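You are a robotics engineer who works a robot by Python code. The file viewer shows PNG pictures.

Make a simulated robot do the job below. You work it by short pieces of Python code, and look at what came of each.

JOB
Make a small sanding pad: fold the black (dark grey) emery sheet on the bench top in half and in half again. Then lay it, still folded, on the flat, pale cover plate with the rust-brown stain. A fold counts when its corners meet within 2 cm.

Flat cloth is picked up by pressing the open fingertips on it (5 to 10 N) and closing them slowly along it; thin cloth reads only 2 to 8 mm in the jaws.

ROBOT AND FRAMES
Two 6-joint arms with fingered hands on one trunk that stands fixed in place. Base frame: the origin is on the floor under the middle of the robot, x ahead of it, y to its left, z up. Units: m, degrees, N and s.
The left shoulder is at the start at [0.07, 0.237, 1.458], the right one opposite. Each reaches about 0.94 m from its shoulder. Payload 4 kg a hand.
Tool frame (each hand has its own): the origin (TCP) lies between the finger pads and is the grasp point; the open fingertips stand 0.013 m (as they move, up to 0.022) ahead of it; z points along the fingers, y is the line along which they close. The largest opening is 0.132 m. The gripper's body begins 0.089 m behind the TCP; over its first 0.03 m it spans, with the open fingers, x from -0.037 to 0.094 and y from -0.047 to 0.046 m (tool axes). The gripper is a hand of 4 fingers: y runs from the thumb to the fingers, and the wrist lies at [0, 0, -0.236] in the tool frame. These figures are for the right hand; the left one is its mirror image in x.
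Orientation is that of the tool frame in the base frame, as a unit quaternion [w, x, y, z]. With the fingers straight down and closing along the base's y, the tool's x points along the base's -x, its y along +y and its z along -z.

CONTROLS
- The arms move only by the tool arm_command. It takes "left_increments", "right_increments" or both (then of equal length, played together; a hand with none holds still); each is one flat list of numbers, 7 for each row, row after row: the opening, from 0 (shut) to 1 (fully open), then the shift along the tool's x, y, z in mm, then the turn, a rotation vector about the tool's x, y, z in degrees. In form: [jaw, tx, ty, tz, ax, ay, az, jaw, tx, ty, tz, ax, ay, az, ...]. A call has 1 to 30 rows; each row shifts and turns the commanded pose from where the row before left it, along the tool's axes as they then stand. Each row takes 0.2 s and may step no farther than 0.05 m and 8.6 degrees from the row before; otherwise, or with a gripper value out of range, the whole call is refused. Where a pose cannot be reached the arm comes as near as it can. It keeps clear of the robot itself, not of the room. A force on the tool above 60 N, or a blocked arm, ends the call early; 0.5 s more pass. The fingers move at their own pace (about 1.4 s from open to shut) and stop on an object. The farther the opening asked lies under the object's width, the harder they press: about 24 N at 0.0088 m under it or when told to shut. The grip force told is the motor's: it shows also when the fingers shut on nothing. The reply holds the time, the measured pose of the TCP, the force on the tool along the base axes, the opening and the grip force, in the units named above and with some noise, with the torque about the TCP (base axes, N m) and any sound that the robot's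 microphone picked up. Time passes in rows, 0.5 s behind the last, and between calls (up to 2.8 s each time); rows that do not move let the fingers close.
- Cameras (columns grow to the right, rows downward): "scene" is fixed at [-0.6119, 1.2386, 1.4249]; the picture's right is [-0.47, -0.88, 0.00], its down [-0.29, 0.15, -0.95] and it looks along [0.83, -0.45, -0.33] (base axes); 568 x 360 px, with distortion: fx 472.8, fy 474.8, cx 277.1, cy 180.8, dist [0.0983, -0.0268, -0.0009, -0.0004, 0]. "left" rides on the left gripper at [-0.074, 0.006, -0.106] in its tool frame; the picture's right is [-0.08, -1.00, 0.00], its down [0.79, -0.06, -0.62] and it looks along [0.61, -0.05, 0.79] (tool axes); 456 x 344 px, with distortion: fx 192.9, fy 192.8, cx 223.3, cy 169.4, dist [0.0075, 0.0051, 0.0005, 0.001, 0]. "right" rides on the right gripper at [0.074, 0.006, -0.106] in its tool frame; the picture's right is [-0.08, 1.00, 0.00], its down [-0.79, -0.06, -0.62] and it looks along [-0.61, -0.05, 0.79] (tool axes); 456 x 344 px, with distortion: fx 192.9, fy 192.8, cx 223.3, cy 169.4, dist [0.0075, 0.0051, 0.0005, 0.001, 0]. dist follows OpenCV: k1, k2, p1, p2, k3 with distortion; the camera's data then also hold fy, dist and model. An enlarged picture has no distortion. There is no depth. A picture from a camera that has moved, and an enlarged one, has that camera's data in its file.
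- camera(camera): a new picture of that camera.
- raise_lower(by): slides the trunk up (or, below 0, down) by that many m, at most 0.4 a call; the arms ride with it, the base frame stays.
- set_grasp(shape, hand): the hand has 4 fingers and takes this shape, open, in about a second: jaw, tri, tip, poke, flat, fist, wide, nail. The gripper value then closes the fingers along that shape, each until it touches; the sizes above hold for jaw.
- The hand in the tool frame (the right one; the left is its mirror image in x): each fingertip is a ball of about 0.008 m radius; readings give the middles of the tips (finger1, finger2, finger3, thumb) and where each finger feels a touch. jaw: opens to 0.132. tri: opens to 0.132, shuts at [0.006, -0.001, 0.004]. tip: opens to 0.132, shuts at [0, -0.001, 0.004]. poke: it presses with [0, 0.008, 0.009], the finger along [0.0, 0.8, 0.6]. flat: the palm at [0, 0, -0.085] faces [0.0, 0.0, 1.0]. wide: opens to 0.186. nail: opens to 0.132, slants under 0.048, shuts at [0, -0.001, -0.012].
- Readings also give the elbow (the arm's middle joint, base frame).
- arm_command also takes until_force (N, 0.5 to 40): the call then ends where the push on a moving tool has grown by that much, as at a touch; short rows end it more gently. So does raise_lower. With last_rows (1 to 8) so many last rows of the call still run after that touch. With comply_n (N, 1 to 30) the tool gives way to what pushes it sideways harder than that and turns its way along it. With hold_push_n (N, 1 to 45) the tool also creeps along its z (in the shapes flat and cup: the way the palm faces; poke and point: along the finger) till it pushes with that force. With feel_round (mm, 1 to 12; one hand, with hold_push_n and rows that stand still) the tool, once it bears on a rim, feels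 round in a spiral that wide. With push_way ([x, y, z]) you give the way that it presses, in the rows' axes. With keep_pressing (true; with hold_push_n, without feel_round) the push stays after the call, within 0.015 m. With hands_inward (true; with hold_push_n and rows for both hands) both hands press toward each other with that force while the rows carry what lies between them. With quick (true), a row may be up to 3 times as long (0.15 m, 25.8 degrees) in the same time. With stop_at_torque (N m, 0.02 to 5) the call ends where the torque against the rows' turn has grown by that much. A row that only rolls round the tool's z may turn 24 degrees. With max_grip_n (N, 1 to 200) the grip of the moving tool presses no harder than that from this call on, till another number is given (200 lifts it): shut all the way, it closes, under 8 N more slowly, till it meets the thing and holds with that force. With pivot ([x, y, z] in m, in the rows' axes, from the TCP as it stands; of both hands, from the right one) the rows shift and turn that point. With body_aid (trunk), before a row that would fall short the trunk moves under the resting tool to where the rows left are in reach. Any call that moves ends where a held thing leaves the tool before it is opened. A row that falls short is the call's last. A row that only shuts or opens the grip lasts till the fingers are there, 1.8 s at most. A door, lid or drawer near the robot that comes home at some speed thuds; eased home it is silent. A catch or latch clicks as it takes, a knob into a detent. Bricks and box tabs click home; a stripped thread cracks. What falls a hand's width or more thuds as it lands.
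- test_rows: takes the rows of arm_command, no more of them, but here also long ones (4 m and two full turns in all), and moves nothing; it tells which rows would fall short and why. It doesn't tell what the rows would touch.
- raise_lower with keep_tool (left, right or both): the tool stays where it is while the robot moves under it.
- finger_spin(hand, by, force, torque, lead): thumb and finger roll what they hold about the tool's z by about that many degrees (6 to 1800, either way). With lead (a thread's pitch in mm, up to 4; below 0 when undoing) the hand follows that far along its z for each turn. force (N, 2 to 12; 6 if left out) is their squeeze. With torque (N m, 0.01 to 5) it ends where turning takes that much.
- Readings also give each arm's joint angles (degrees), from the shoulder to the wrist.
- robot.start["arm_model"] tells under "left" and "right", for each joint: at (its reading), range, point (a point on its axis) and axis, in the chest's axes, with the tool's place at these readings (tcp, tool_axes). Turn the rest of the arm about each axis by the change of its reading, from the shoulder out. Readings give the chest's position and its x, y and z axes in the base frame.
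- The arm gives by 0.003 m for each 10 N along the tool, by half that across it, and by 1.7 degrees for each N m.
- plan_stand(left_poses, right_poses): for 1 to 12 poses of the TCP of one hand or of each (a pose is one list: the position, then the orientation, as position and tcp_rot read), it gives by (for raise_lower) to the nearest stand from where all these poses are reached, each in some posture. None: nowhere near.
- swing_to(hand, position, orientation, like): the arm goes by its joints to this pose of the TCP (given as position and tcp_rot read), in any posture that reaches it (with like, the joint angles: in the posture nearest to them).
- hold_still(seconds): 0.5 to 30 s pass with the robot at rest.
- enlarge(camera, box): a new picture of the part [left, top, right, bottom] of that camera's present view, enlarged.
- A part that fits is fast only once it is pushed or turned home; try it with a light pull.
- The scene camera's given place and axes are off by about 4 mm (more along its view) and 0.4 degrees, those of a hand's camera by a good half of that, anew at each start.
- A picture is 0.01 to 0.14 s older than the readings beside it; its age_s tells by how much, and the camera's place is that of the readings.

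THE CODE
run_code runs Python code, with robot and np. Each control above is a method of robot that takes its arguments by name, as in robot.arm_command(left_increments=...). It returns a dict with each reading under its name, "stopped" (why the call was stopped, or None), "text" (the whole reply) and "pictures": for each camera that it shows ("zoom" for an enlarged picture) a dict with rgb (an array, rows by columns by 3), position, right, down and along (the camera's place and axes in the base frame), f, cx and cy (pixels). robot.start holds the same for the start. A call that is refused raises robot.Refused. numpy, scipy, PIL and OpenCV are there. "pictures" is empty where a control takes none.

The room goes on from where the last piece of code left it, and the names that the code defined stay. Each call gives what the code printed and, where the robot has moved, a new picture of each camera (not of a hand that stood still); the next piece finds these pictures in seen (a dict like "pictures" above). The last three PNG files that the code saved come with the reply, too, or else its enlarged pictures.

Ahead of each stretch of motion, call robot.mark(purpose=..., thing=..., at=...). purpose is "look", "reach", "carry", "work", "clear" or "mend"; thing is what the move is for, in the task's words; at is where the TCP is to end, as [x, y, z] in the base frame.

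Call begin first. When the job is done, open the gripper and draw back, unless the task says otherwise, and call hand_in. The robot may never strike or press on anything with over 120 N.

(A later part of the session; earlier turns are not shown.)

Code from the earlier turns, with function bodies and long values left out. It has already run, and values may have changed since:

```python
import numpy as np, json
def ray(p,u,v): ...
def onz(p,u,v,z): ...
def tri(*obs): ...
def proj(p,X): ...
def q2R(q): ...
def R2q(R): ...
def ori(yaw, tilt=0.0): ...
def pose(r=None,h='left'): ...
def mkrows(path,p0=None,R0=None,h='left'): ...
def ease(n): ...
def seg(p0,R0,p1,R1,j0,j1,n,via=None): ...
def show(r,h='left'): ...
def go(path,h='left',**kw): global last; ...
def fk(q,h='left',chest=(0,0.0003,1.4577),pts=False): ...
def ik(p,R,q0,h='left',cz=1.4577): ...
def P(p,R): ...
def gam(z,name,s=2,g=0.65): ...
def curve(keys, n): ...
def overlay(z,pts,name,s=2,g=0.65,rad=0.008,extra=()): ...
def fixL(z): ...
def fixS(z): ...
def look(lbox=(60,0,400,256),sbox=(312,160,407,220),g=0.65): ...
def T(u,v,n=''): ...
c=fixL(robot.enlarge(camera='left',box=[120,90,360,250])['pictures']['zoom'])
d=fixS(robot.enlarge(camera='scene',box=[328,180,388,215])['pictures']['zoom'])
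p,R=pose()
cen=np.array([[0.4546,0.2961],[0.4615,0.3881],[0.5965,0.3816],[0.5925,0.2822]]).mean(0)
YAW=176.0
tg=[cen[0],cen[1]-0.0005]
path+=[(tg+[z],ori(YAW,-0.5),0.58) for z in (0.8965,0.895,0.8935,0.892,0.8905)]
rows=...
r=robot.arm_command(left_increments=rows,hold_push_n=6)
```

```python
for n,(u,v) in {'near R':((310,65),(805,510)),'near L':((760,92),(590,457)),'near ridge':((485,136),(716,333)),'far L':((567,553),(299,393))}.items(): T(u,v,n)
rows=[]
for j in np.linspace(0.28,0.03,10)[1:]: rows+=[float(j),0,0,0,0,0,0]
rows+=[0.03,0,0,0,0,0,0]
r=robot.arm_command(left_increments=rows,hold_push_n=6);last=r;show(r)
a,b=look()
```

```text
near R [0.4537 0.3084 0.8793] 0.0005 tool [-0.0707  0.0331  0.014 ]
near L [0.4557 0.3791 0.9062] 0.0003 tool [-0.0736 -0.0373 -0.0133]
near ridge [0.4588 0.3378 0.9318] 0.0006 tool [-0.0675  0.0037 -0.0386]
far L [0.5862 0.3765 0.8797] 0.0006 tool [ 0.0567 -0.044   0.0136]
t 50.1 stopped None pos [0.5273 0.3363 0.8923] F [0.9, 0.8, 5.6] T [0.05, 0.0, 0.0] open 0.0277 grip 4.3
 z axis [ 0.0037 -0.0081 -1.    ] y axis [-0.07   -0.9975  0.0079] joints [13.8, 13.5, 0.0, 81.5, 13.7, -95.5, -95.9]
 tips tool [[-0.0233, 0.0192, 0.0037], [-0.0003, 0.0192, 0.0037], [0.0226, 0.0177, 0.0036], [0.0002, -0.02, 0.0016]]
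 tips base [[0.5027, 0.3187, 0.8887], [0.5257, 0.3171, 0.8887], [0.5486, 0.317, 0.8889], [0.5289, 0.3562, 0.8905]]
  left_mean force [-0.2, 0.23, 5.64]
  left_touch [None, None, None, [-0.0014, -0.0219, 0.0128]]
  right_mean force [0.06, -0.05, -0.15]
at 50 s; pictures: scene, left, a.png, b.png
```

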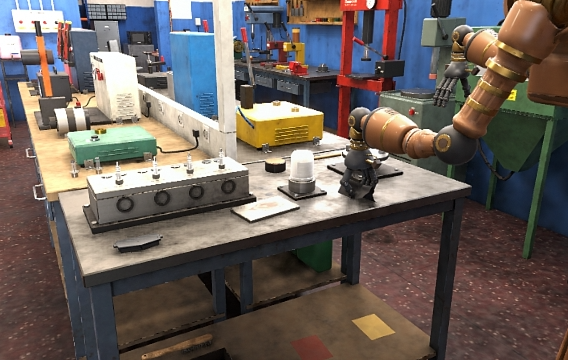

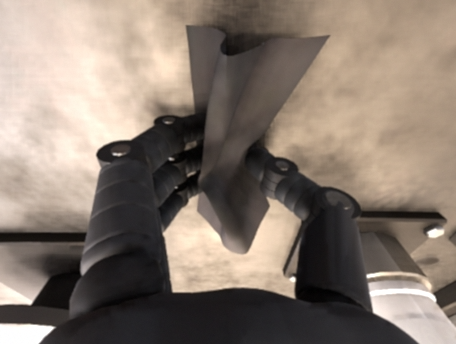

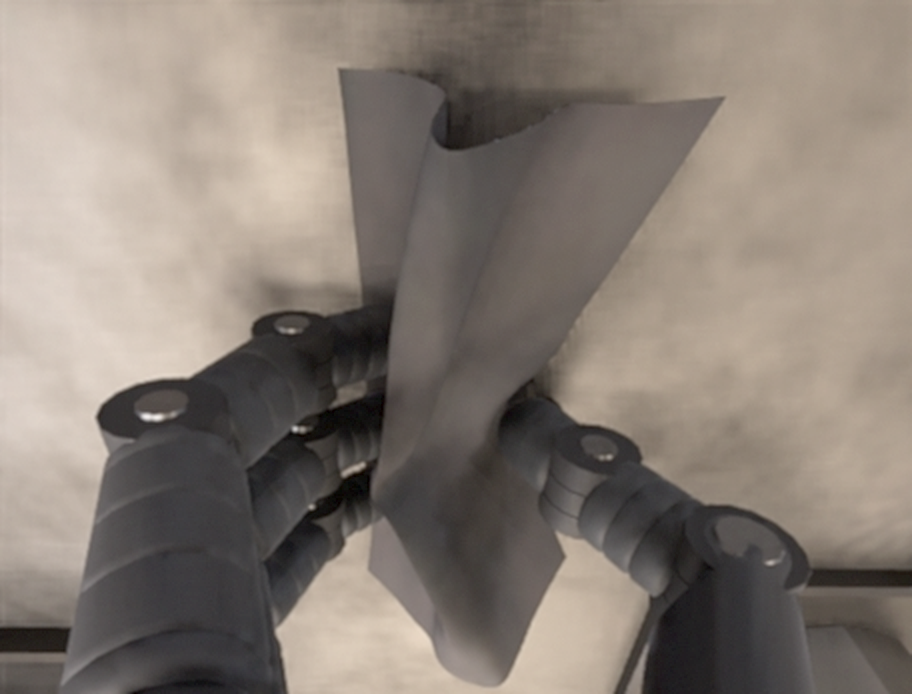

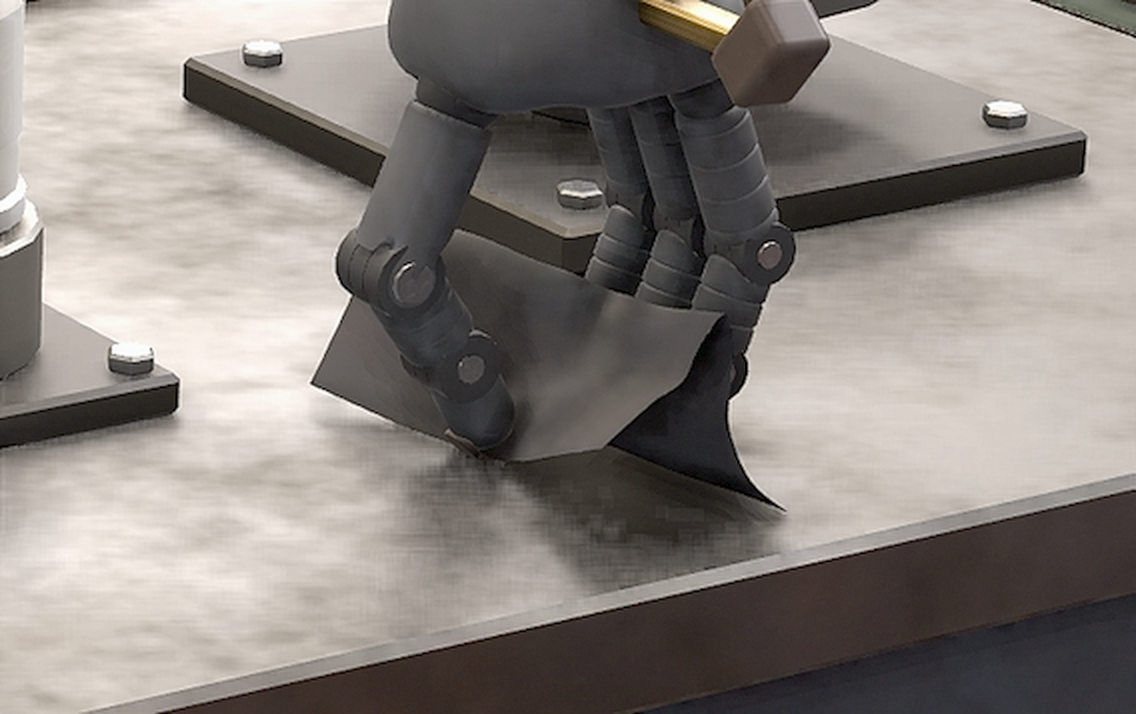

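```python
rows=[]
for j in [0.17,0.14,0.11,0.08,0.05,0.025,0.01,0.01]: rows+=[float(j),0,0,0,0,0,0]
r=robot.arm_command(left_increments=rows,hold_push_n=5,max_grip_n=14);last=r;show(r)
a,b=look()
```

```text
t 52.6 stopped None pos [0.5256 0.3359 0.8936] F [-1.2, -0.6, 7.0] T [-0.03, 0.04, 0.0] open 0.0055 grip 13.5
 z axis [-0.0004 -0.01   -0.9999] y axis [-0.07   -0.9975  0.01  ] joints [13.9, 13.5, 0.0, 81.3, 13.8, -95.5, -95.9]
 tips tool [[-0.0227, 0.0055, 0.003], [0.0002, 0.0105, 0.0042], [0.0227, 0.0057, 0.0028], [0.0001, -0.0066, 0.0009]]
 tips base [[0.5026, 0.332, 0.8906], [0.5251, 0.3254, 0.8895], [0.5478, 0.3286, 0.8909], [0.5262, 0.3425, 0.8926]]
  left_mean force [-0.3, -0.52, 5.23]
  right_mean force [-0.13, 0.05, 0.04]
at 53 s; pictures: scene, left, a.png, b.png
```

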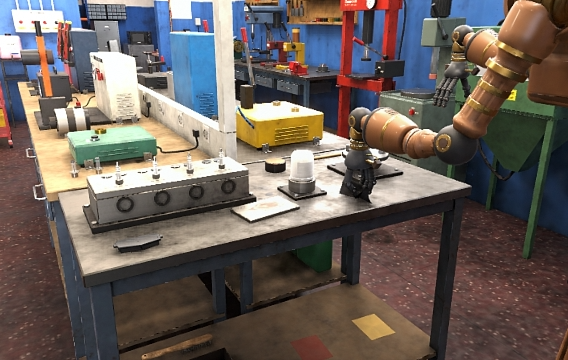

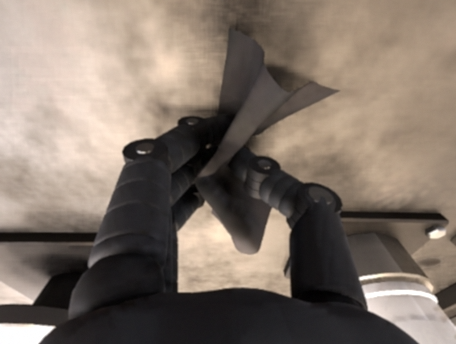

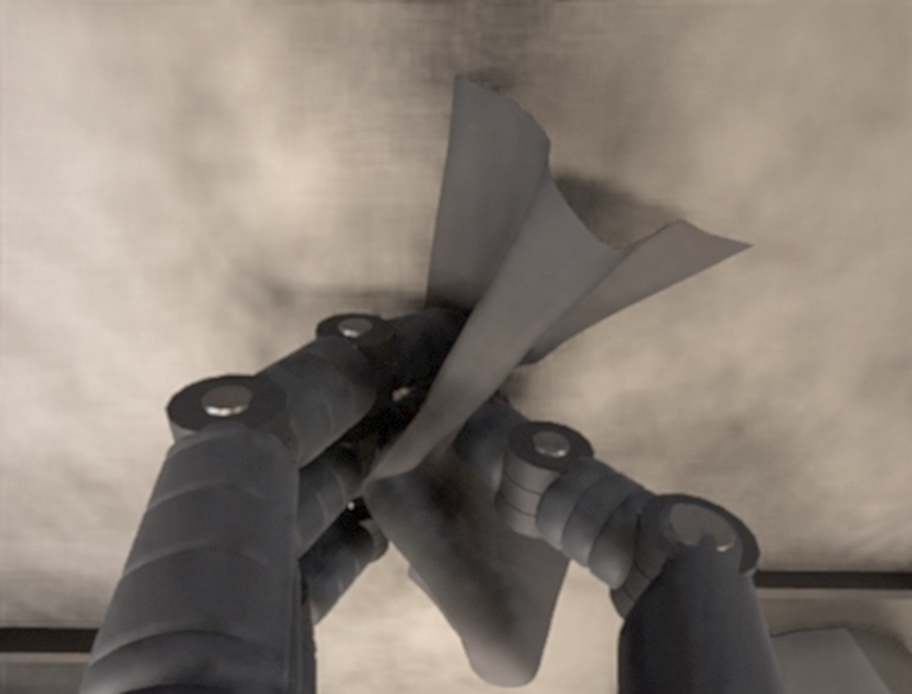

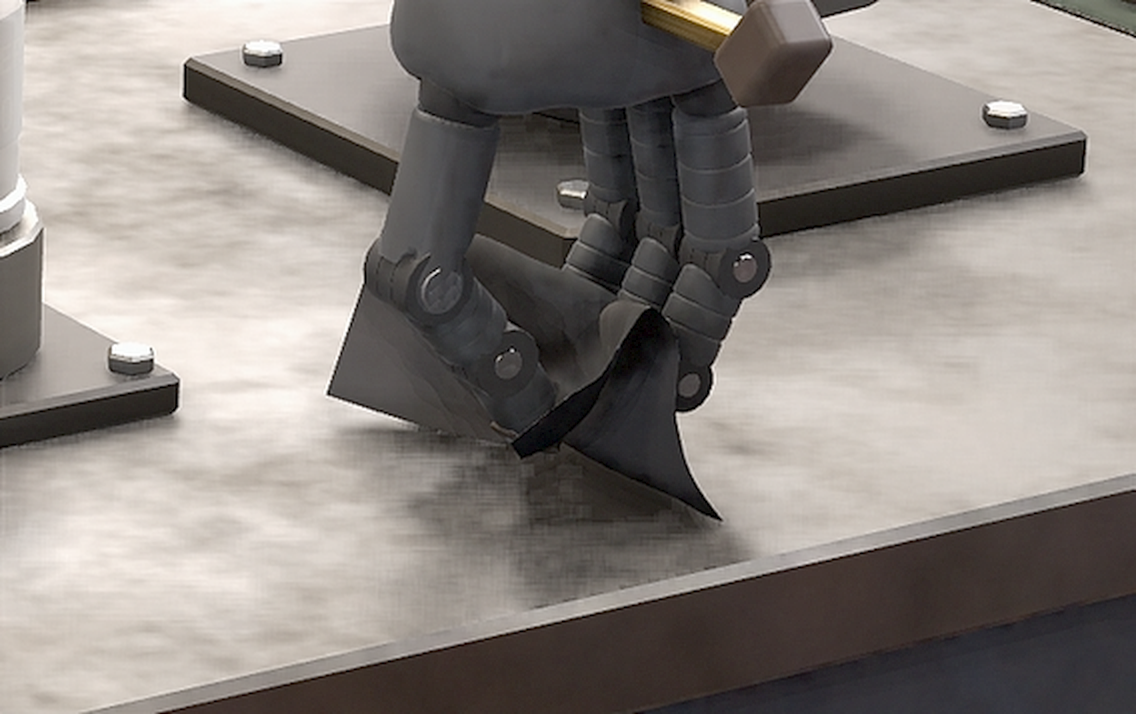

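```python
for n,(u,v) in {'f1 DIP':((353,327),(692,384)),'f1 PIP':((226,402),(744,267)),'th IP':((549,444),(510,362)),'th MCP':((700,530),(441,290)),'near R':((456,76),(721,519)),'near L':((752,245),(521,458)),'near ridge':((612,250),(650,308)),'far L':((570,560),(328,394))}.items(): T(u,v,n)
p,R=pose()
for x,y,tl in [(0.52,0.37,50),(0.52,0.375,55),(0.525,0.375,55)]:
    keys=[(p,YAW,-0.5,0),([x,0.345,0.91],YAW,15,0),([x,y,0.912],YAW,tl,0),([x,y-0.015,0.915],YAW,30,0.25),([x,y-0.04,0.90],YAW,3,0.6)]
    print(x,y,tl,robot.test_rows(left_increments=mkrows(curve(keys,24)))['text'][:200])
```

```text
f1 DIP [0.4929 0.3164 0.9029] 0.0004 tool [-0.0313  0.0219 -0.0091]
f1 PIP [0.4904 0.3033 0.9344] 0.0006 tool [-0.0328  0.0354 -0.0405]
th IP [0.5178 0.357  0.9073] 0.0012 tool [-0.0093 -0.0204 -0.0139]
th MCP [0.5189 0.3806 0.9311] 0.001 tool [-0.0098 -0.0437 -0.038 ]
near R [0.4545 0.3355 0.8815] 0.0006 tool [-0.0709  0.0053  0.0121]
near L [0.4761 0.3865 0.9011] 0.0011 tool [-0.0529 -0.047  -0.008 ]
near ridge [0.468  0.3523 0.9379] 0.0007 tool [-0.0586 -0.0119 -0.0445]
far L [0.5778 0.3744 0.8839] 0.0017 tool [ 0.0494 -0.0422  0.0093]
0.52 0.37 50 every row is in reach
left fingertips at the last pose, as now bent (base frame): [[0.497, 0.327, 0.894], [0.52, 0.321, 0.892], [0.543, 0.324, 0.894], [0.521, 0.338, 0.896]]
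0.52 0.375 55 every row is in reach
left fingertips at the last pose, as now bent (base frame): [[0.497, 0.332, 0.894], [0.52, 0.326, 0.893], [0.543, 0.329, 0.894], [0.521, 0.343, 0.897]]
0.525 0.375 55 every row is in reach
left fingertips at the last pose, as now bent (base frame): [[0.502, 0.332, 0.894], [0.525, 0.326, 0.893], [0.548, 0.329, 0.894], [0.526, 0.343, 0.897]]
at 53 s; pictures: scene
```

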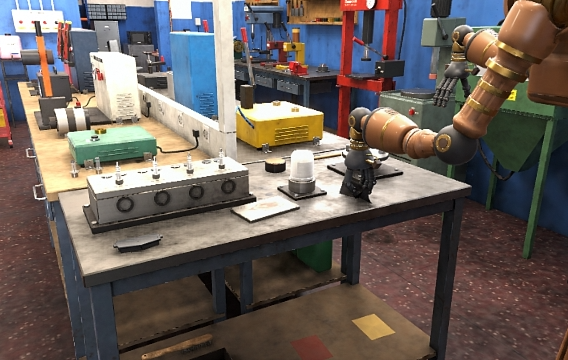

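```python
robot.mark(purpose='work',thing='emery sheet: lay the first fold flat',at=[0.522,0.372,0.908])
keys=[(p,YAW,-0.5,0),([0.524,0.343,0.906],YAW,12,0),([0.522,0.372,0.909],YAW,55,0)]
r=go(curve(keys,12),max_grip_n=7)
a,b=look()
```

```text
t 55.5 stopped None pos [0.5225 0.3738 0.9062] F [0.3, 0.1, 0.4] T [-0.02, 0.01, 0.0] open 0.0014 grip 7.3
 z axis [ 0.0517  0.8208 -0.5688] y axis [-0.0384 -0.5675 -0.8225] joints [12.2, -6.5, 0.0, 70.1, -62.2, -84.6, -84.7]
 tips tool [[-0.0231, 0.005, 0.0038], [-0.0001, 0.0088, 0.0044], [0.0232, 0.0047, 0.0041], [0.0, -0.0081, 0.002]]
 tips base [[0.4995, 0.3756, 0.9], [0.5223, 0.3724, 0.8965], [0.5457, 0.373, 0.9], [0.5229, 0.38, 0.9117]]
at 56 s; pictures: scene, left, a.png, b.png
```

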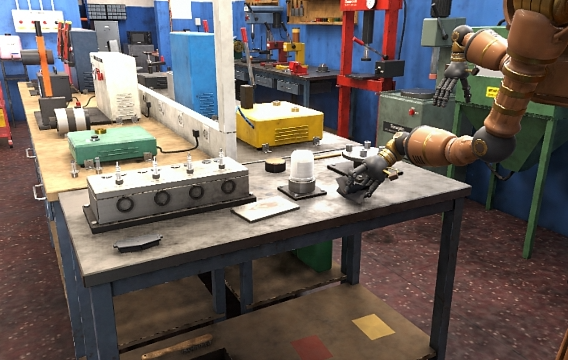

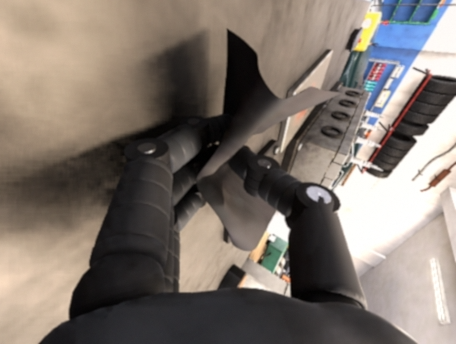

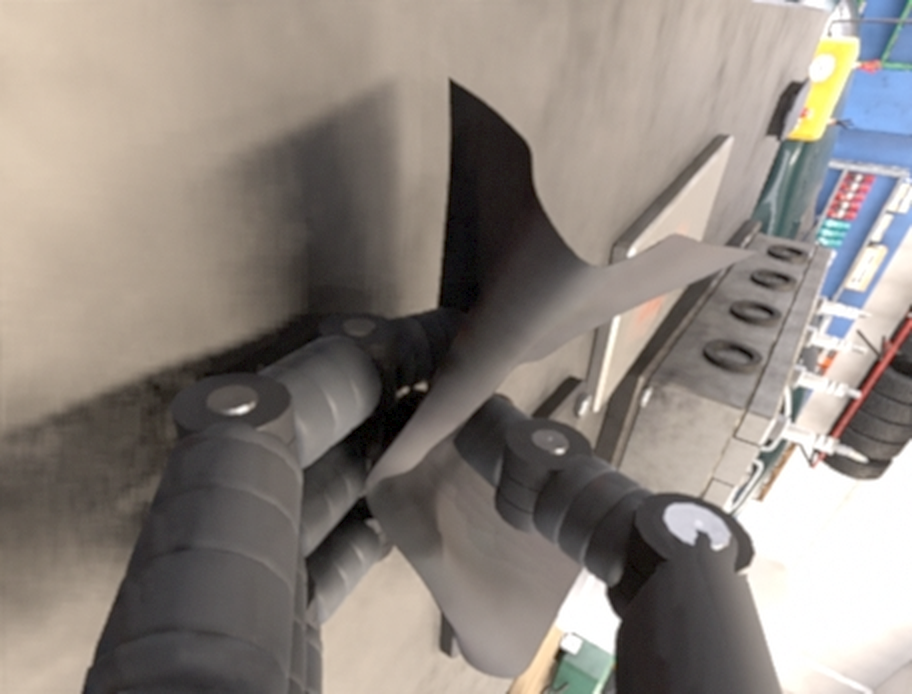

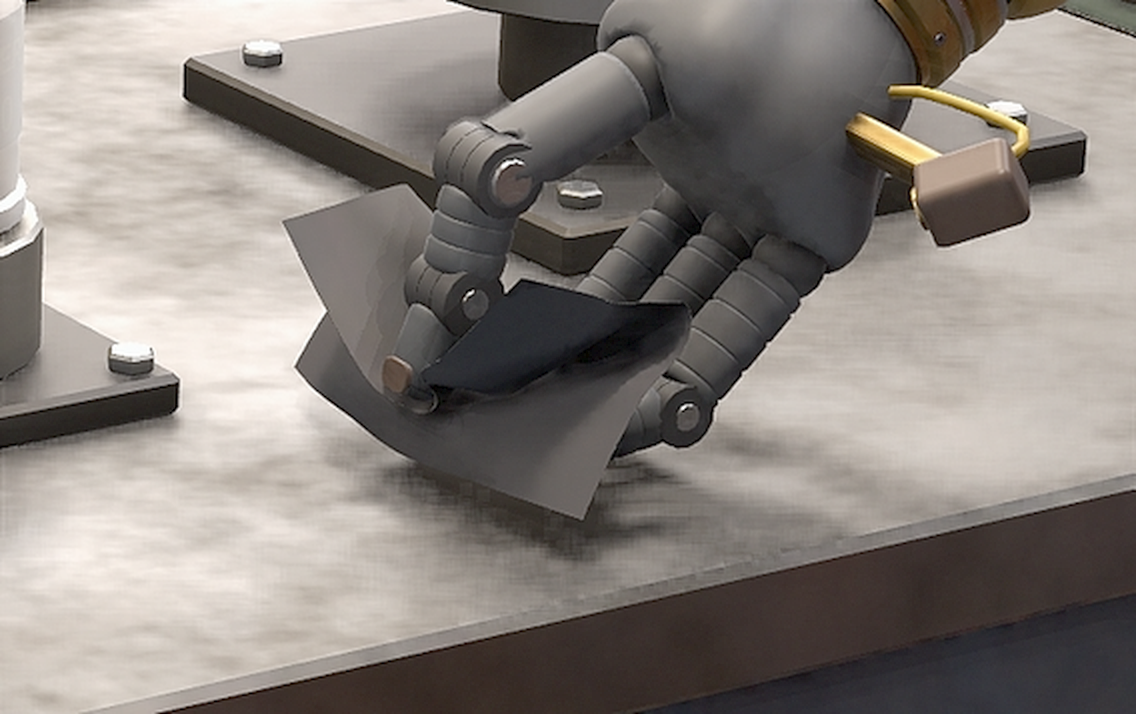

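```python
for n,(u,v) in {'near R':((449,77),(584,520)),'near L':((752,253),(523,279)),'near ridge':((600,264),(690,307)),'far L':((583,567),(282,221))}.items(): T(u,v,n)
p,R=pose()
path=[]
n=12
for s in ease(n):
    tl=55*(1-s)**1.25; gap=0.085*s**1.1
    Rr=ori(YAW,tl)
    th=Rr.apply([0,-(gap/2+0.0085),0.003]);f=Rr.apply([0,gap/2+0.008,0.005]);dip=Rr.apply([0,gap/2+0.022-0.06*gap,-0.009-0.06*gap])
    low=min(f[2]-0.0095,dip[2]-0.0105,th[2]-0.011)
    pos=np.array([0.5229-th[0],0.380-0.008*s-th[1],0.879+0.004+0.002*s-low])
    path.append((pos,Rr,gap/0.132));print(round(tl),round(gap,3),pos,(pos+th)[2].round(3))
print(robot.test_rows(left_increments=mkrows(path))['text'][:200])
```

```text
near R [0.4518 0.3836 0.8916] 0.0004 tool [-0.0711  0.0092  0.0127]
near L [0.4721 0.391  0.9504] 0.0008 tool [-0.0514 -0.0442 -0.0137]
near ridge [0.4628 0.3444 0.9389] 0.0 tool [-0.0577 -0.0079 -0.0458]
far L [0.5705 0.3963 0.9391] 0.0009 tool [ 0.0464 -0.0417  0.0022]
51 0.003 [0.5223 0.371  0.9062] 0.912
47 0.008 [0.5221 0.3682 0.906 ] 0.913
41 0.015 [0.5219 0.3645 0.9068] 0.915
35 0.022 [0.5217 0.3599 0.9083] 0.917
29 0.031 [0.5213 0.3546 0.9091] 0.918
23 0.04 [0.521  0.3488 0.909 ] 0.917
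17 0.049 [0.5206 0.343  0.9081] 0.915
12 0.058 [0.5203 0.3373 0.9065] 0.911
8 0.066 [0.52   0.3321 0.9044] 0.907
4 0.074 [0.5197 0.3276 0.9023] 0.902
1 0.08 [0.5195 0.3239 0.9005] 0.899
0 0.085 [0.5193 0.3211 0.8995] 0.896
every row is in reach
left fingertips at the last pose, as now bent (base frame): [[0.496, 0.317, 0.896], [0.519, 0.311, 0.895], [0.542, 0.313, 0.896], [0.52, 0.328, 0.898]]
at 56 s; pictures: scene
```

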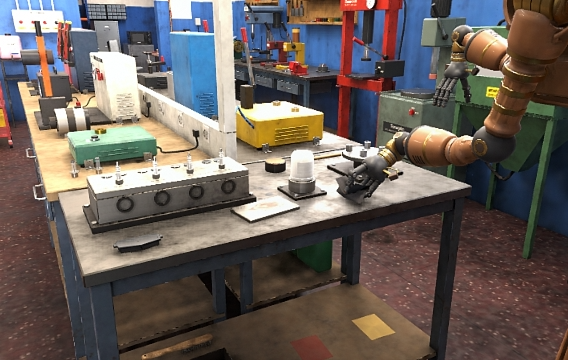

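```python
r=go(path+[path[-1]])
a,b=look()
```

```text
t 58.3 stopped None pos [0.5191 0.3205 0.8992] F [0.5, -0.2, -0.5] T [0.0, -0.01, -0.01] open 0.0828 grip 0.0
 z axis [-0.0021 -0.0019 -1.    ] y axis [-0.068  -0.9977  0.0021] joints [12.4, 11.6, 0.0, 85.1, 11.5, -97.5, -94.9]
 tips tool [[-0.0228, 0.0503, 0.0059], [0.0002, 0.0497, 0.0065], [0.023, 0.0503, 0.0048], [0.0006, -0.0517, 0.0034]]
 tips base [[0.4929, 0.2719, 0.8934], [0.5159, 0.2709, 0.8928], [0.5386, 0.2687, 0.8945], [0.5232, 0.372, 0.8957]]
at 58 s; pictures: scene, left, a.png, b.png
```

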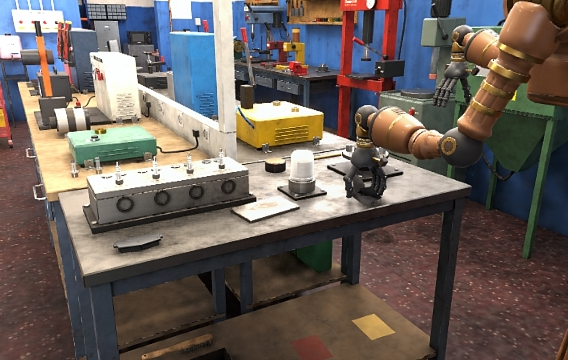

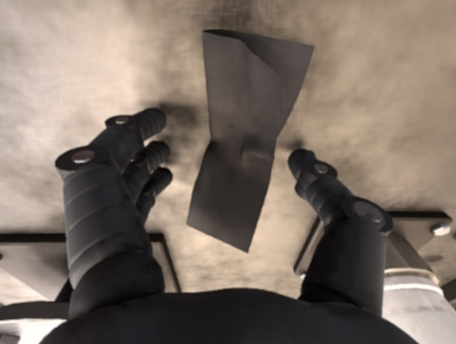

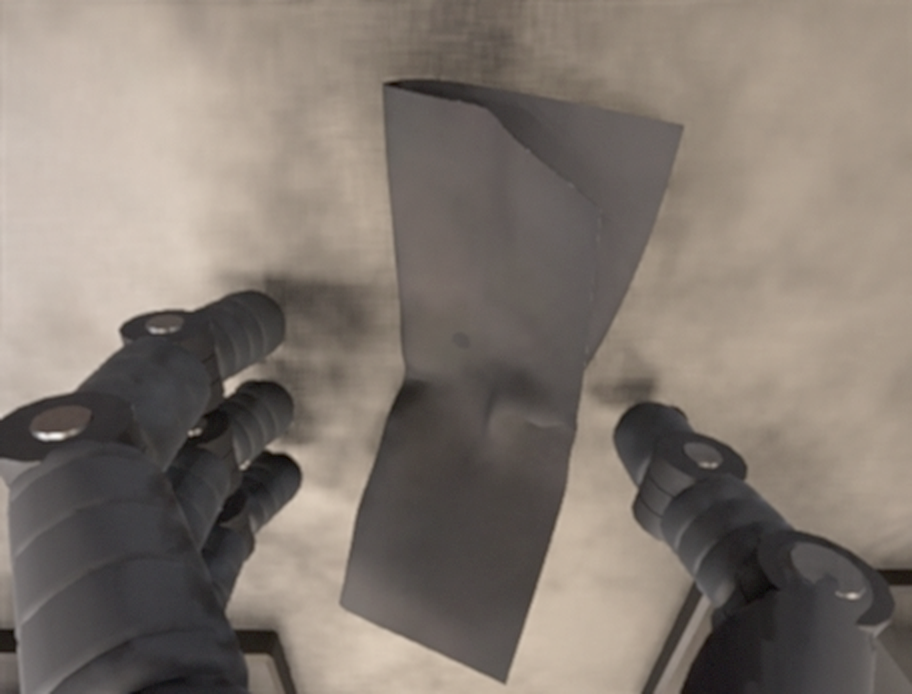

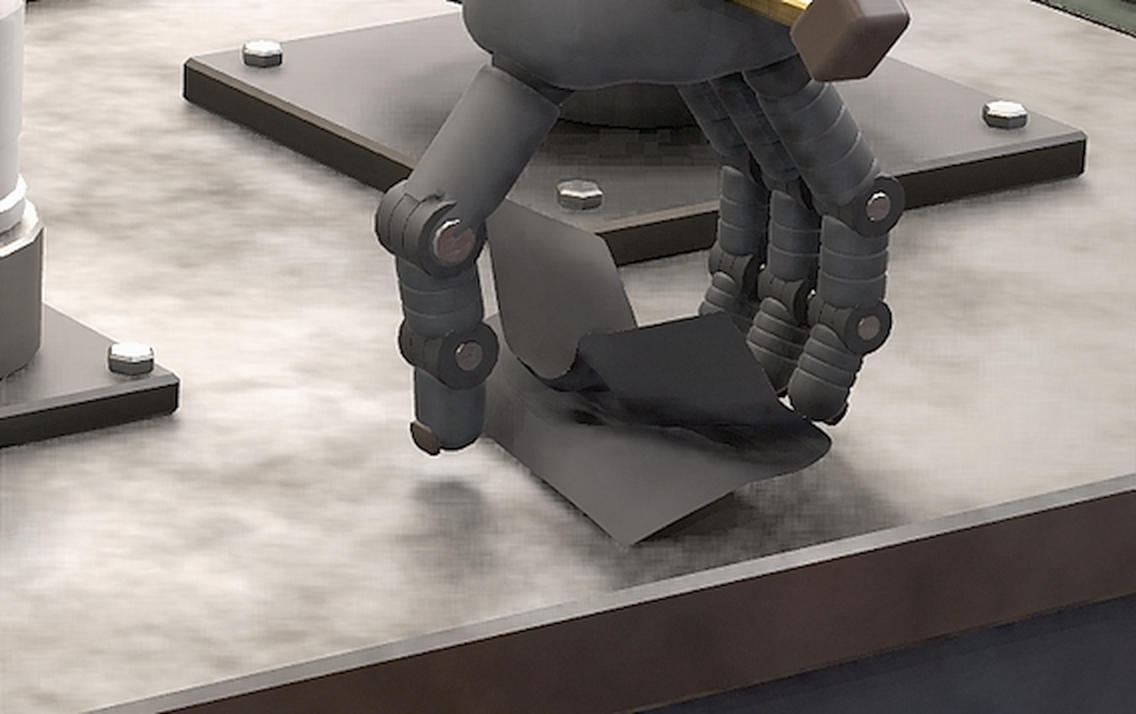

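```python
P1={n:T(u,v,n) for n,(u,v) in {'near R':((683,126),(628,545)),'near L':((603,212),(724,311)),'near spine':((384,84),(831,442)),'near Lmid':((490,110),(780,400)),'far L':((507,683),(490,197)),'far spine':((341,604),(600,236)),'mid L':((576,429),(555,388))}.items()}
c=fixL(robot.enlarge(camera='left',box=[160,20,340,155])['pictures']['zoom']);gam(c,'a.png',g=0.5)
d=fixS(robot.enlarge(camera='scene',box=[345,172,395,210])['pictures']['zoom']);gam(d,'b.png',g=0.5)
```

```text
near R [0.4553 0.3656 0.8797] 0.0 tool [-0.0667 -0.0407  0.0195]
near L [0.4588 0.3361 0.9375] 0.0003 tool [-0.0613 -0.0114 -0.0382]
near spine [0.448  0.3071 0.9   ] 0.0 tool [-0.07    0.0182 -0.0007]
near Lmid [0.4502 0.3234 0.9139] 0.0002 tool [-0.0689  0.0018 -0.0145]
far L [0.563  0.3334 0.9383] 0.001 tool [ 0.0428 -0.0158 -0.0392]
far spine [0.5659 0.2906 0.9169] 0.0017 tool [ 0.0487  0.0267 -0.0177]
mid L [0.5128 0.3483 0.9021] 0.0017 tool [-0.0081 -0.0273 -0.003 ]
at 58 s; pictures: a.png, b.png
```

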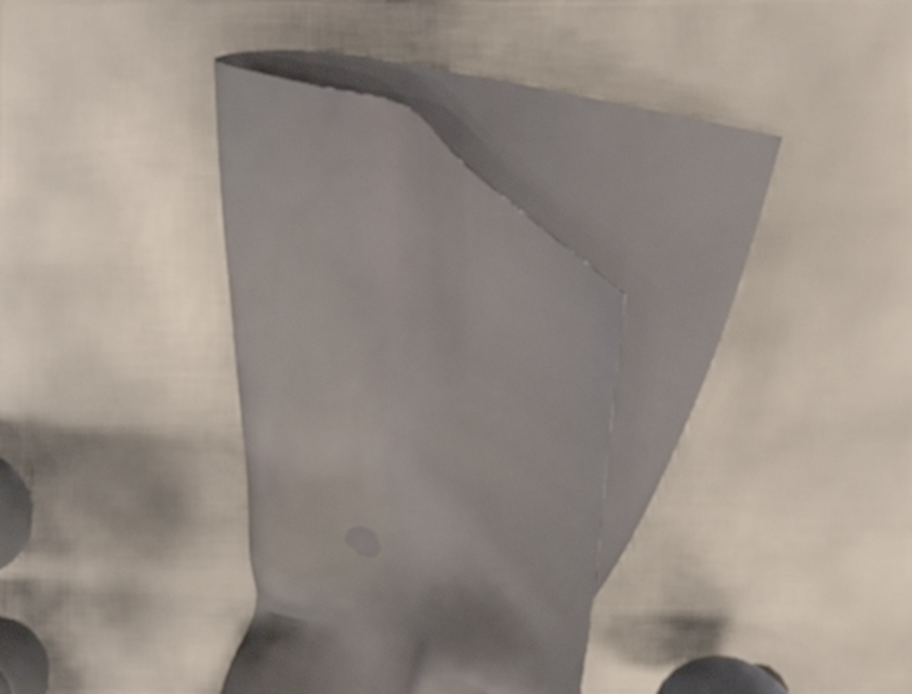

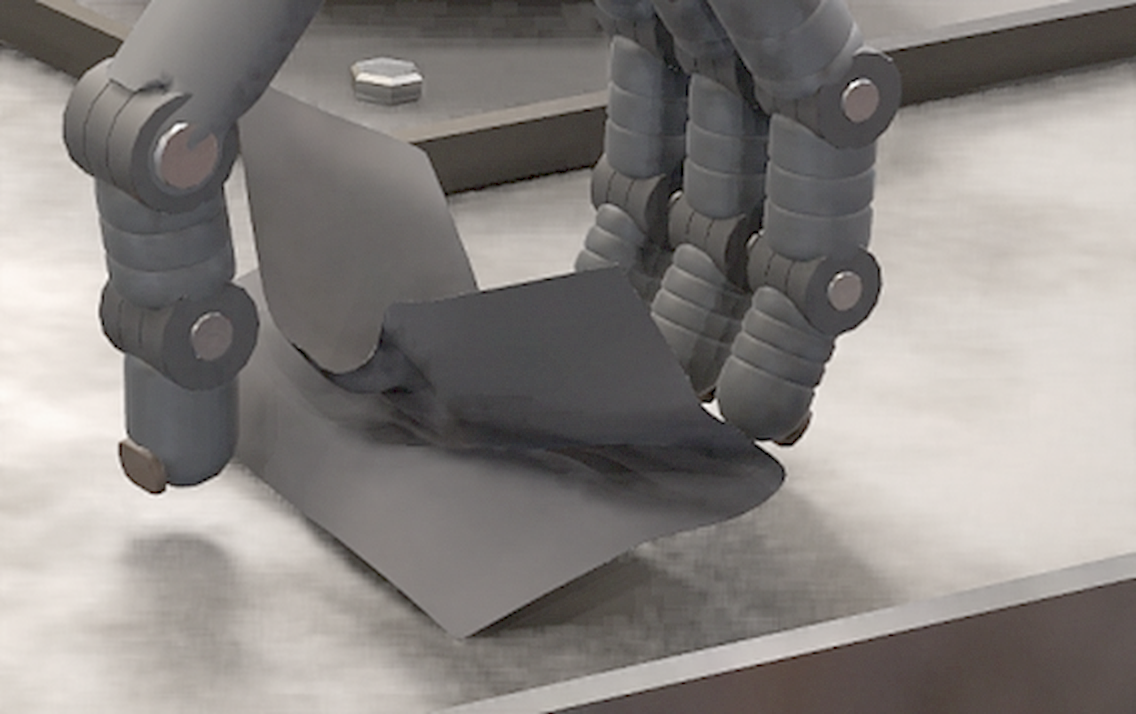

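```python
robot.mark(purpose='work',thing='emery sheet: smooth the first fold flat',at=[0.517,0.326,0.897])
p,R=pose()
Y2=262.0
keys=[(p,YAW,0,0.64),([0.519,0.321,0.945],YAW+3,0,0.62),([0.518,0.321,0.968],YAW+40,0,0.4),([0.517,0.321,0.955],Y2-5,0,0.15),([0.517,0.321,0.925],Y2,-0.5,0.12)]
path=curve(keys,20)
print(robot.test_rows(left_increments=mkrows(path))['text'][:100])
r=go(path,max_grip_n=25)
a,b=look()
```

```text
every row is in reach
left fingertips at the last pose, as now bent (base frame): [[0.564, 0.291, 0.
Traceback (most recent call last):
  File "code43", line 8, in <module>
    r=go(path,max_grip_n=25)
  File "code5", line 45, in go
    r=robot.arm_command(**{h+'_increments':mkrows(path,h=h)},**kw); last=r; show(r,h); return r
Refused: row 9 steps farther than a row can; nothing moved
at 58 s; pictures: scene
```

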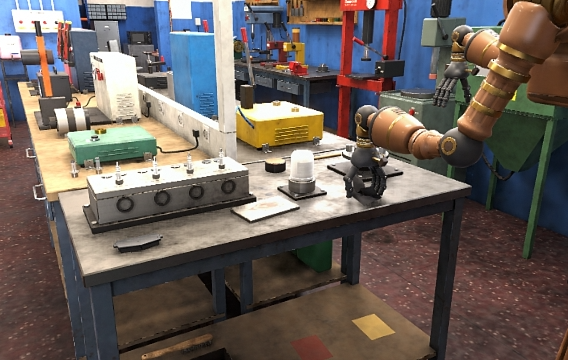

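```python
def fit(keys,n):
    while True:
        path=curve(keys,n);m=np.array(mkrows(path)).reshape(-1,7)
        if np.linalg.norm(m[:,4:],axis=1).max()<8.4 and np.linalg.norm(m[:,1:4],axis=1).max()<48: return path
        n+=1
path=fit(keys,20);print(len(path))
r=go(path,max_grip_n=25)
a,b=look()
```

```text
26
t 63.9 stopped None pos [0.5187 0.3209 0.9248] F [0.0, -0.2, 0.2] T [-0.03, -0.02, 0.04] open 0.0153 grip 0.0
 z axis [ 0.0081 -0.0062 -0.9999] y axis [ 0.9902 -0.1396  0.0089] joints [12.3, 12.5, 0.0, 89.5, 12.8, -101.3, -8.1]
 tips tool [[-0.0223, 0.0157, 0.0056], [0.0002, 0.0157, 0.0055], [0.023, 0.0157, 0.0051], [0.0001, -0.0182, 0.0045]]
 tips base [[0.5312, 0.2966, 0.9195], [0.5343, 0.3189, 0.9194], [0.5375, 0.3415, 0.9197], [0.5007, 0.3235, 0.9201]]
at 64 s; pictures: scene, left, a.png, b.png
```

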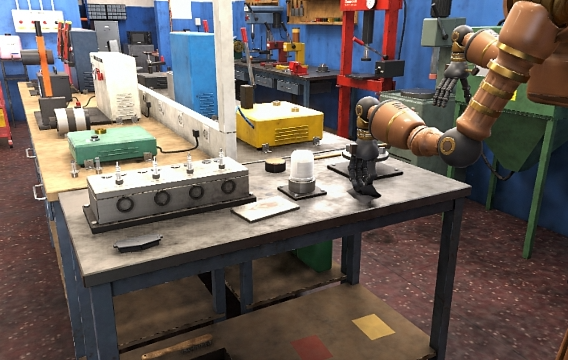

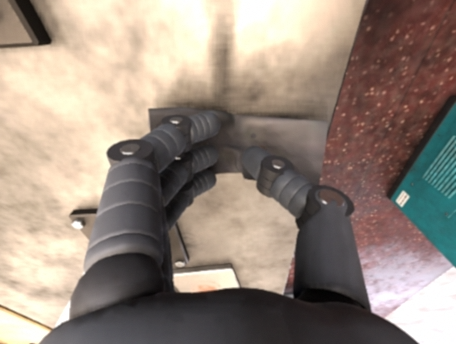

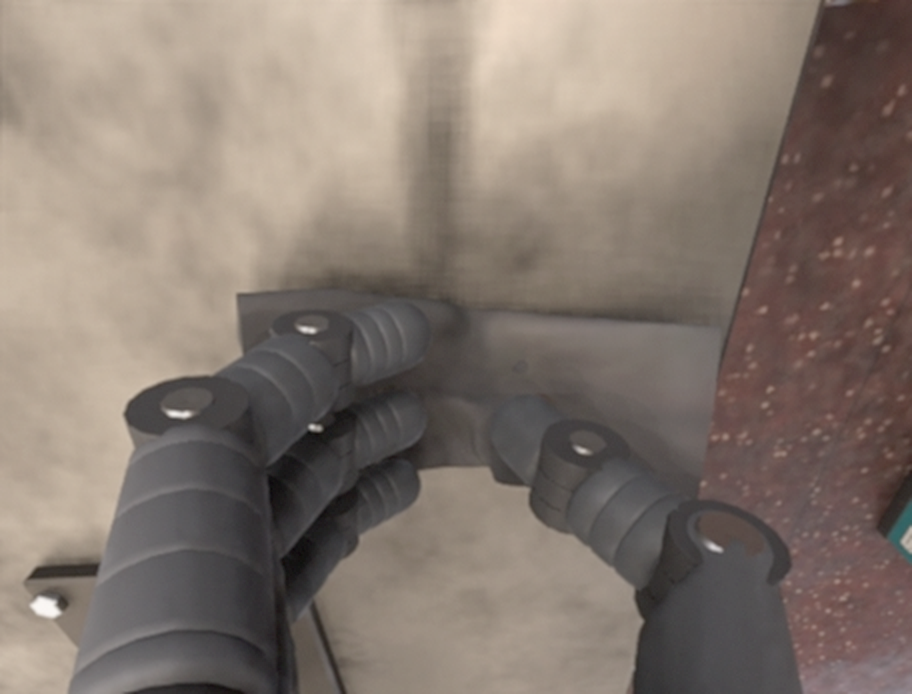

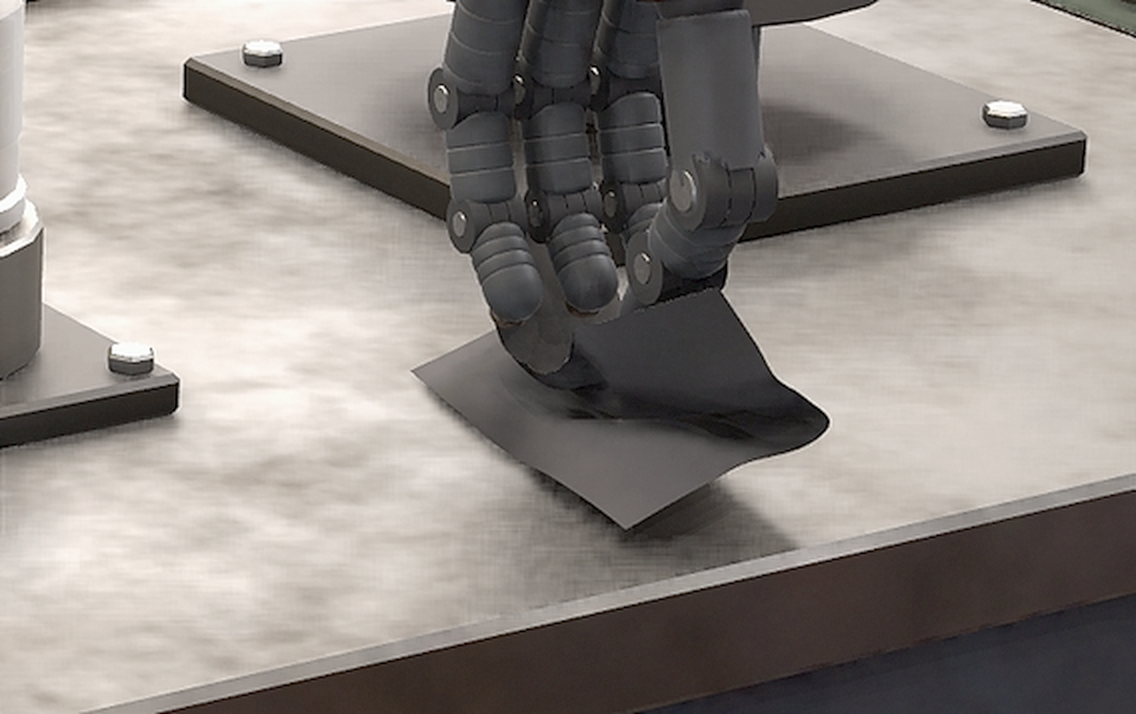

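```python
print(onz(b,205.5,185.5,0.88))
p,R=pose()
Rg=ori(Y2,-0.5)
path=[([0.5195,0.3205,0.915],Rg,0.12),([0.5195,0.3205,0.908],Rg,0.12),([0.52,0.322,0.903],Rg,0.12),([0.52,0.324,0.899],Rg,0.12),([0.5205,0.3255,0.8965],Rg,0.12)]+[([0.5205,0.3255,z],Rg,0.12) for z in (0.895,0.8935,0.892,0.8905)]
r=go(path,until_force=6)
a,b=look()
```

```text
[0.5864 0.3388 0.88  ]
t 66.6 stopped stopped in row 9 (left hand): the force on the tool changed by as much as was asked; the commanded pose now lies on the row's line, as far along as the tool got pos [0.5196 0.3264 0.8948] F [0.0, 0.0, 1.7] T [0.0, 0.01, 0.03] open 0.0164 grip 0.1
 z axis [ 0.0143  0.0018 -0.9999] y axis [ 0.9899 -0.1411  0.0139] joints [12.2, 12.1, 0.0, 84.5, 11.8, -96.0, -9.3]
 tips tool [[-0.0223, 0.0157, 0.0056], [0.0002, 0.0157, 0.0055], [0.023, 0.0157, 0.0051], [-0.0004, -0.0177, 0.0037]]
 tips base [[0.5321, 0.3021, 0.8893], [0.5352, 0.3244, 0.8895], [0.5385, 0.347, 0.89], [0.5021, 0.3285, 0.8909]]
at 67 s; pictures: scene, left, a.png, b.png
```

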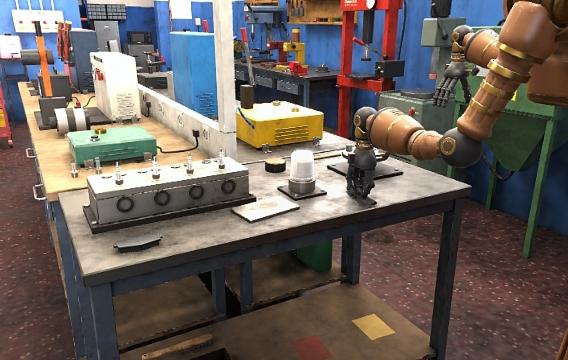

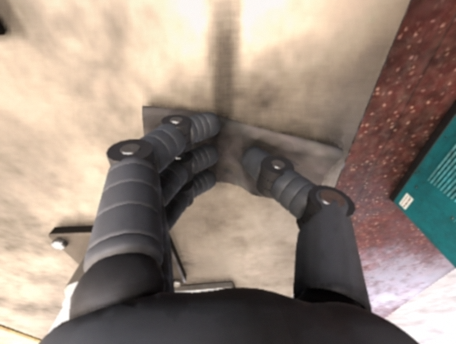

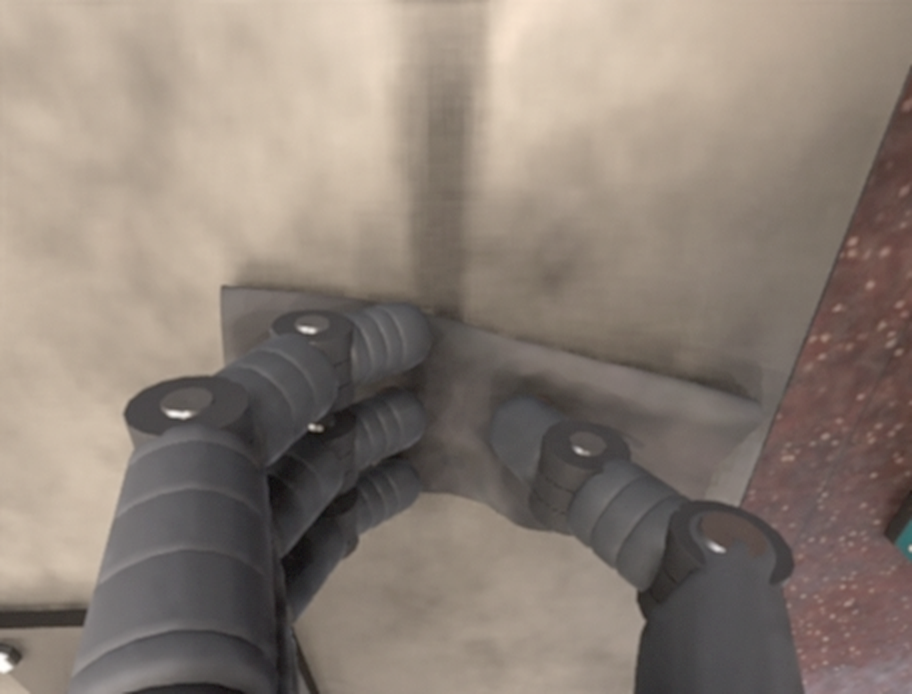

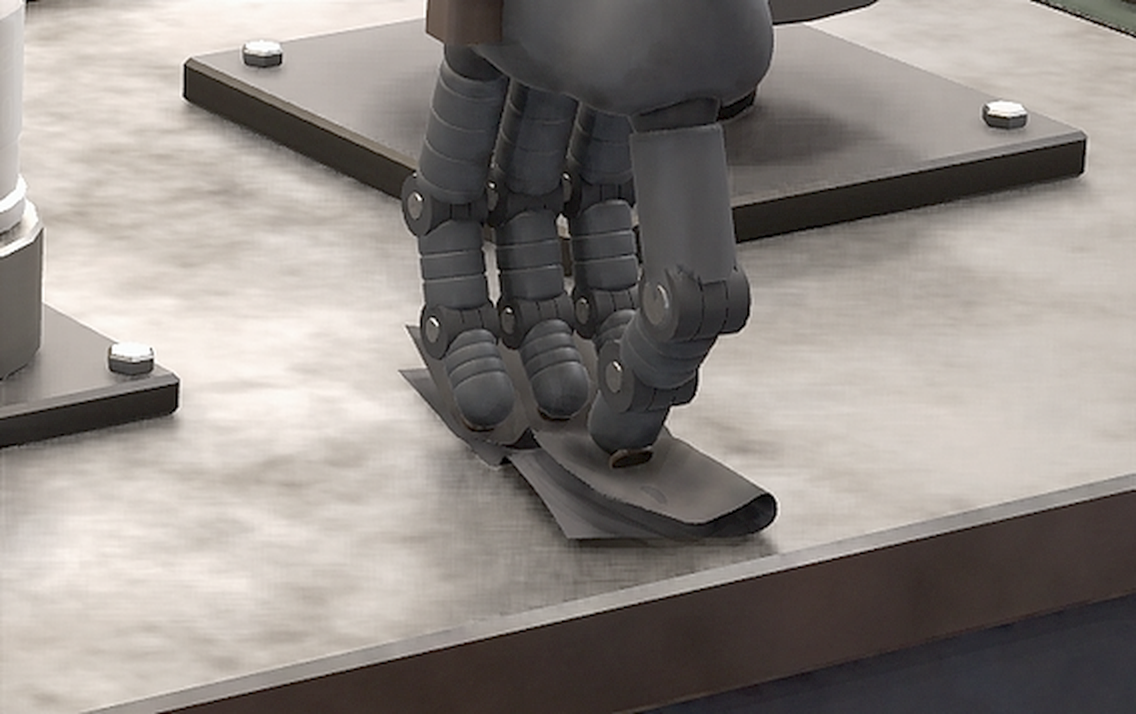

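```python
c=fixL(robot.enlarge(camera='left',box=[200,100,360,220])['pictures']['zoom']);gam(c,'a.png',g=0.6)
d=fixS(robot.enlarge(camera='scene',box=[340,183,384,211])['pictures']['zoom']);gam(d,'b.png',g=0.5)
```

```text
at 67 s; pictures: a.png, b.png
```

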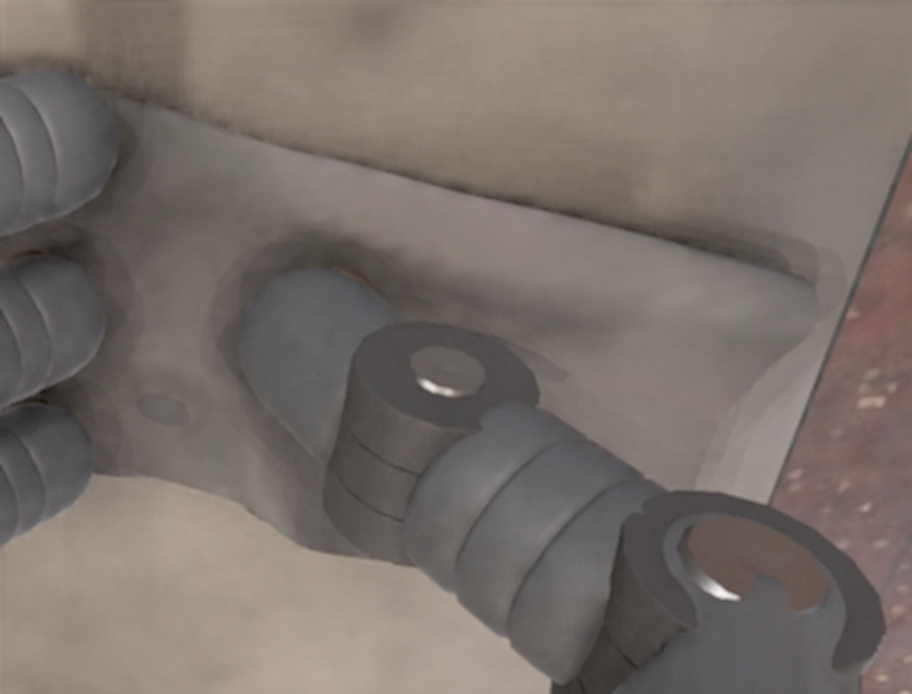

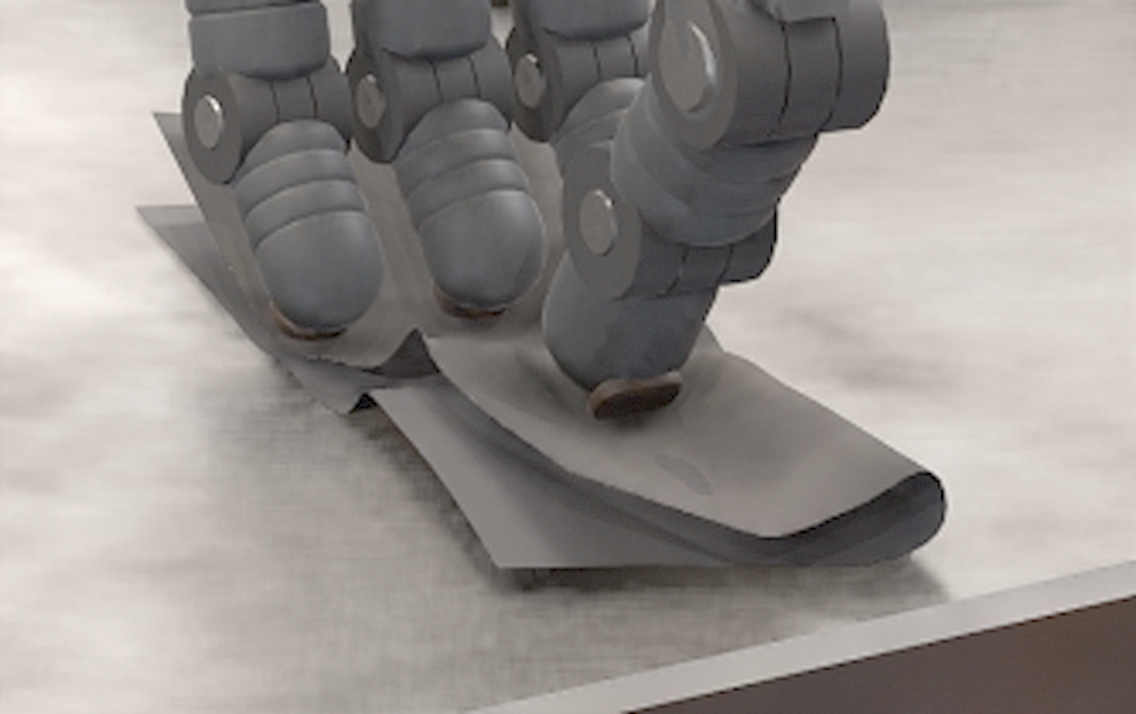

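```python
T((762,412),(777,508),'near spine')
for n,uv,z in [('near bottom',(567,538),0.881),('far bottom',(398,370),0.885),('far top',(405,325),0.899),('near top',(600,495),0.897),('pleat bottom',(500,465),0.88)]:
    print(n,onz(b,uv[0]/2,uv[1]/2,z))
for z in (0.885,0.895,0.905):print('far spine',onz(a,110.5,143,z))
print('mid spine',onz(a,220,157,0.882),'mid edge',onz(a,215,245,0.885))
```

```text
near spine [0.4443 0.3278 0.8869] 0.0008 tool [-0.0093 -0.0749  0.0068]
near bottom [0.4638 0.3786 0.881 ]
far bottom [0.5777 0.3498 0.885 ]
far top [0.5753 0.35   0.899 ]
near top [0.4519 0.3784 0.897 ]
pleat bottom [0.5161 0.3608 0.88  ]
far spine [0.573  0.2892 0.885 ]
far spine [0.5684 0.2858 0.895 ]
far spine [0.5638 0.2824 0.905 ]
mid spine [0.5248 0.2998 0.882 ] mid edge [0.5311 0.3524 0.885 ]
at 67 s; pictures: none, as the robot has not moved
```

```python
p,R=pose()
keys=[(p,Y2,-0.5,0.12),([0.521,0.3295,p[2]],Y2-4,-0.3,0.35),([0.521,0.334,p[2]],Y2-8,0,0.76)]
path=[(p,R,0.12)]+curve(keys,18)
r=go(path+[path[-1]],hold_push_n=6)
a,b=look(lbox=(40,40,420,326),sbox=(325,170,395,215))
```

```text
t 71.1 stopped None pos [0.5215 0.3352 0.8932] F [-0.2, 0.0, 7.4] T [-0.07, -0.12, 0.04] open 0.102 grip 0.0
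 z axis [ 0.006  0.002 -1.   ] y axis [ 0.9612 -0.2758  0.0052] joints [12.9, 13.0, 0.0, 82.9, 12.5, -95.7, -17.7]
 tips tool [[-0.0227, 0.0586, 0.0053], [0.0002, 0.0581, 0.0048], [0.023, 0.0592, 0.0051], [-0.0006, -0.0643, 0.0029]]
 tips base [[0.5716, 0.2972, 0.8881], [0.5774, 0.3194, 0.8887], [0.5848, 0.341, 0.8885], [0.4595, 0.3524, 0.89]]
  left_touch [[-0.0243, 0.0622, 0.0129], [-0.0011, 0.0621, 0.0128], [0.021, 0.0631, 0.0135], None]
at 71 s; pictures: scene, left, a.png, b.png
```

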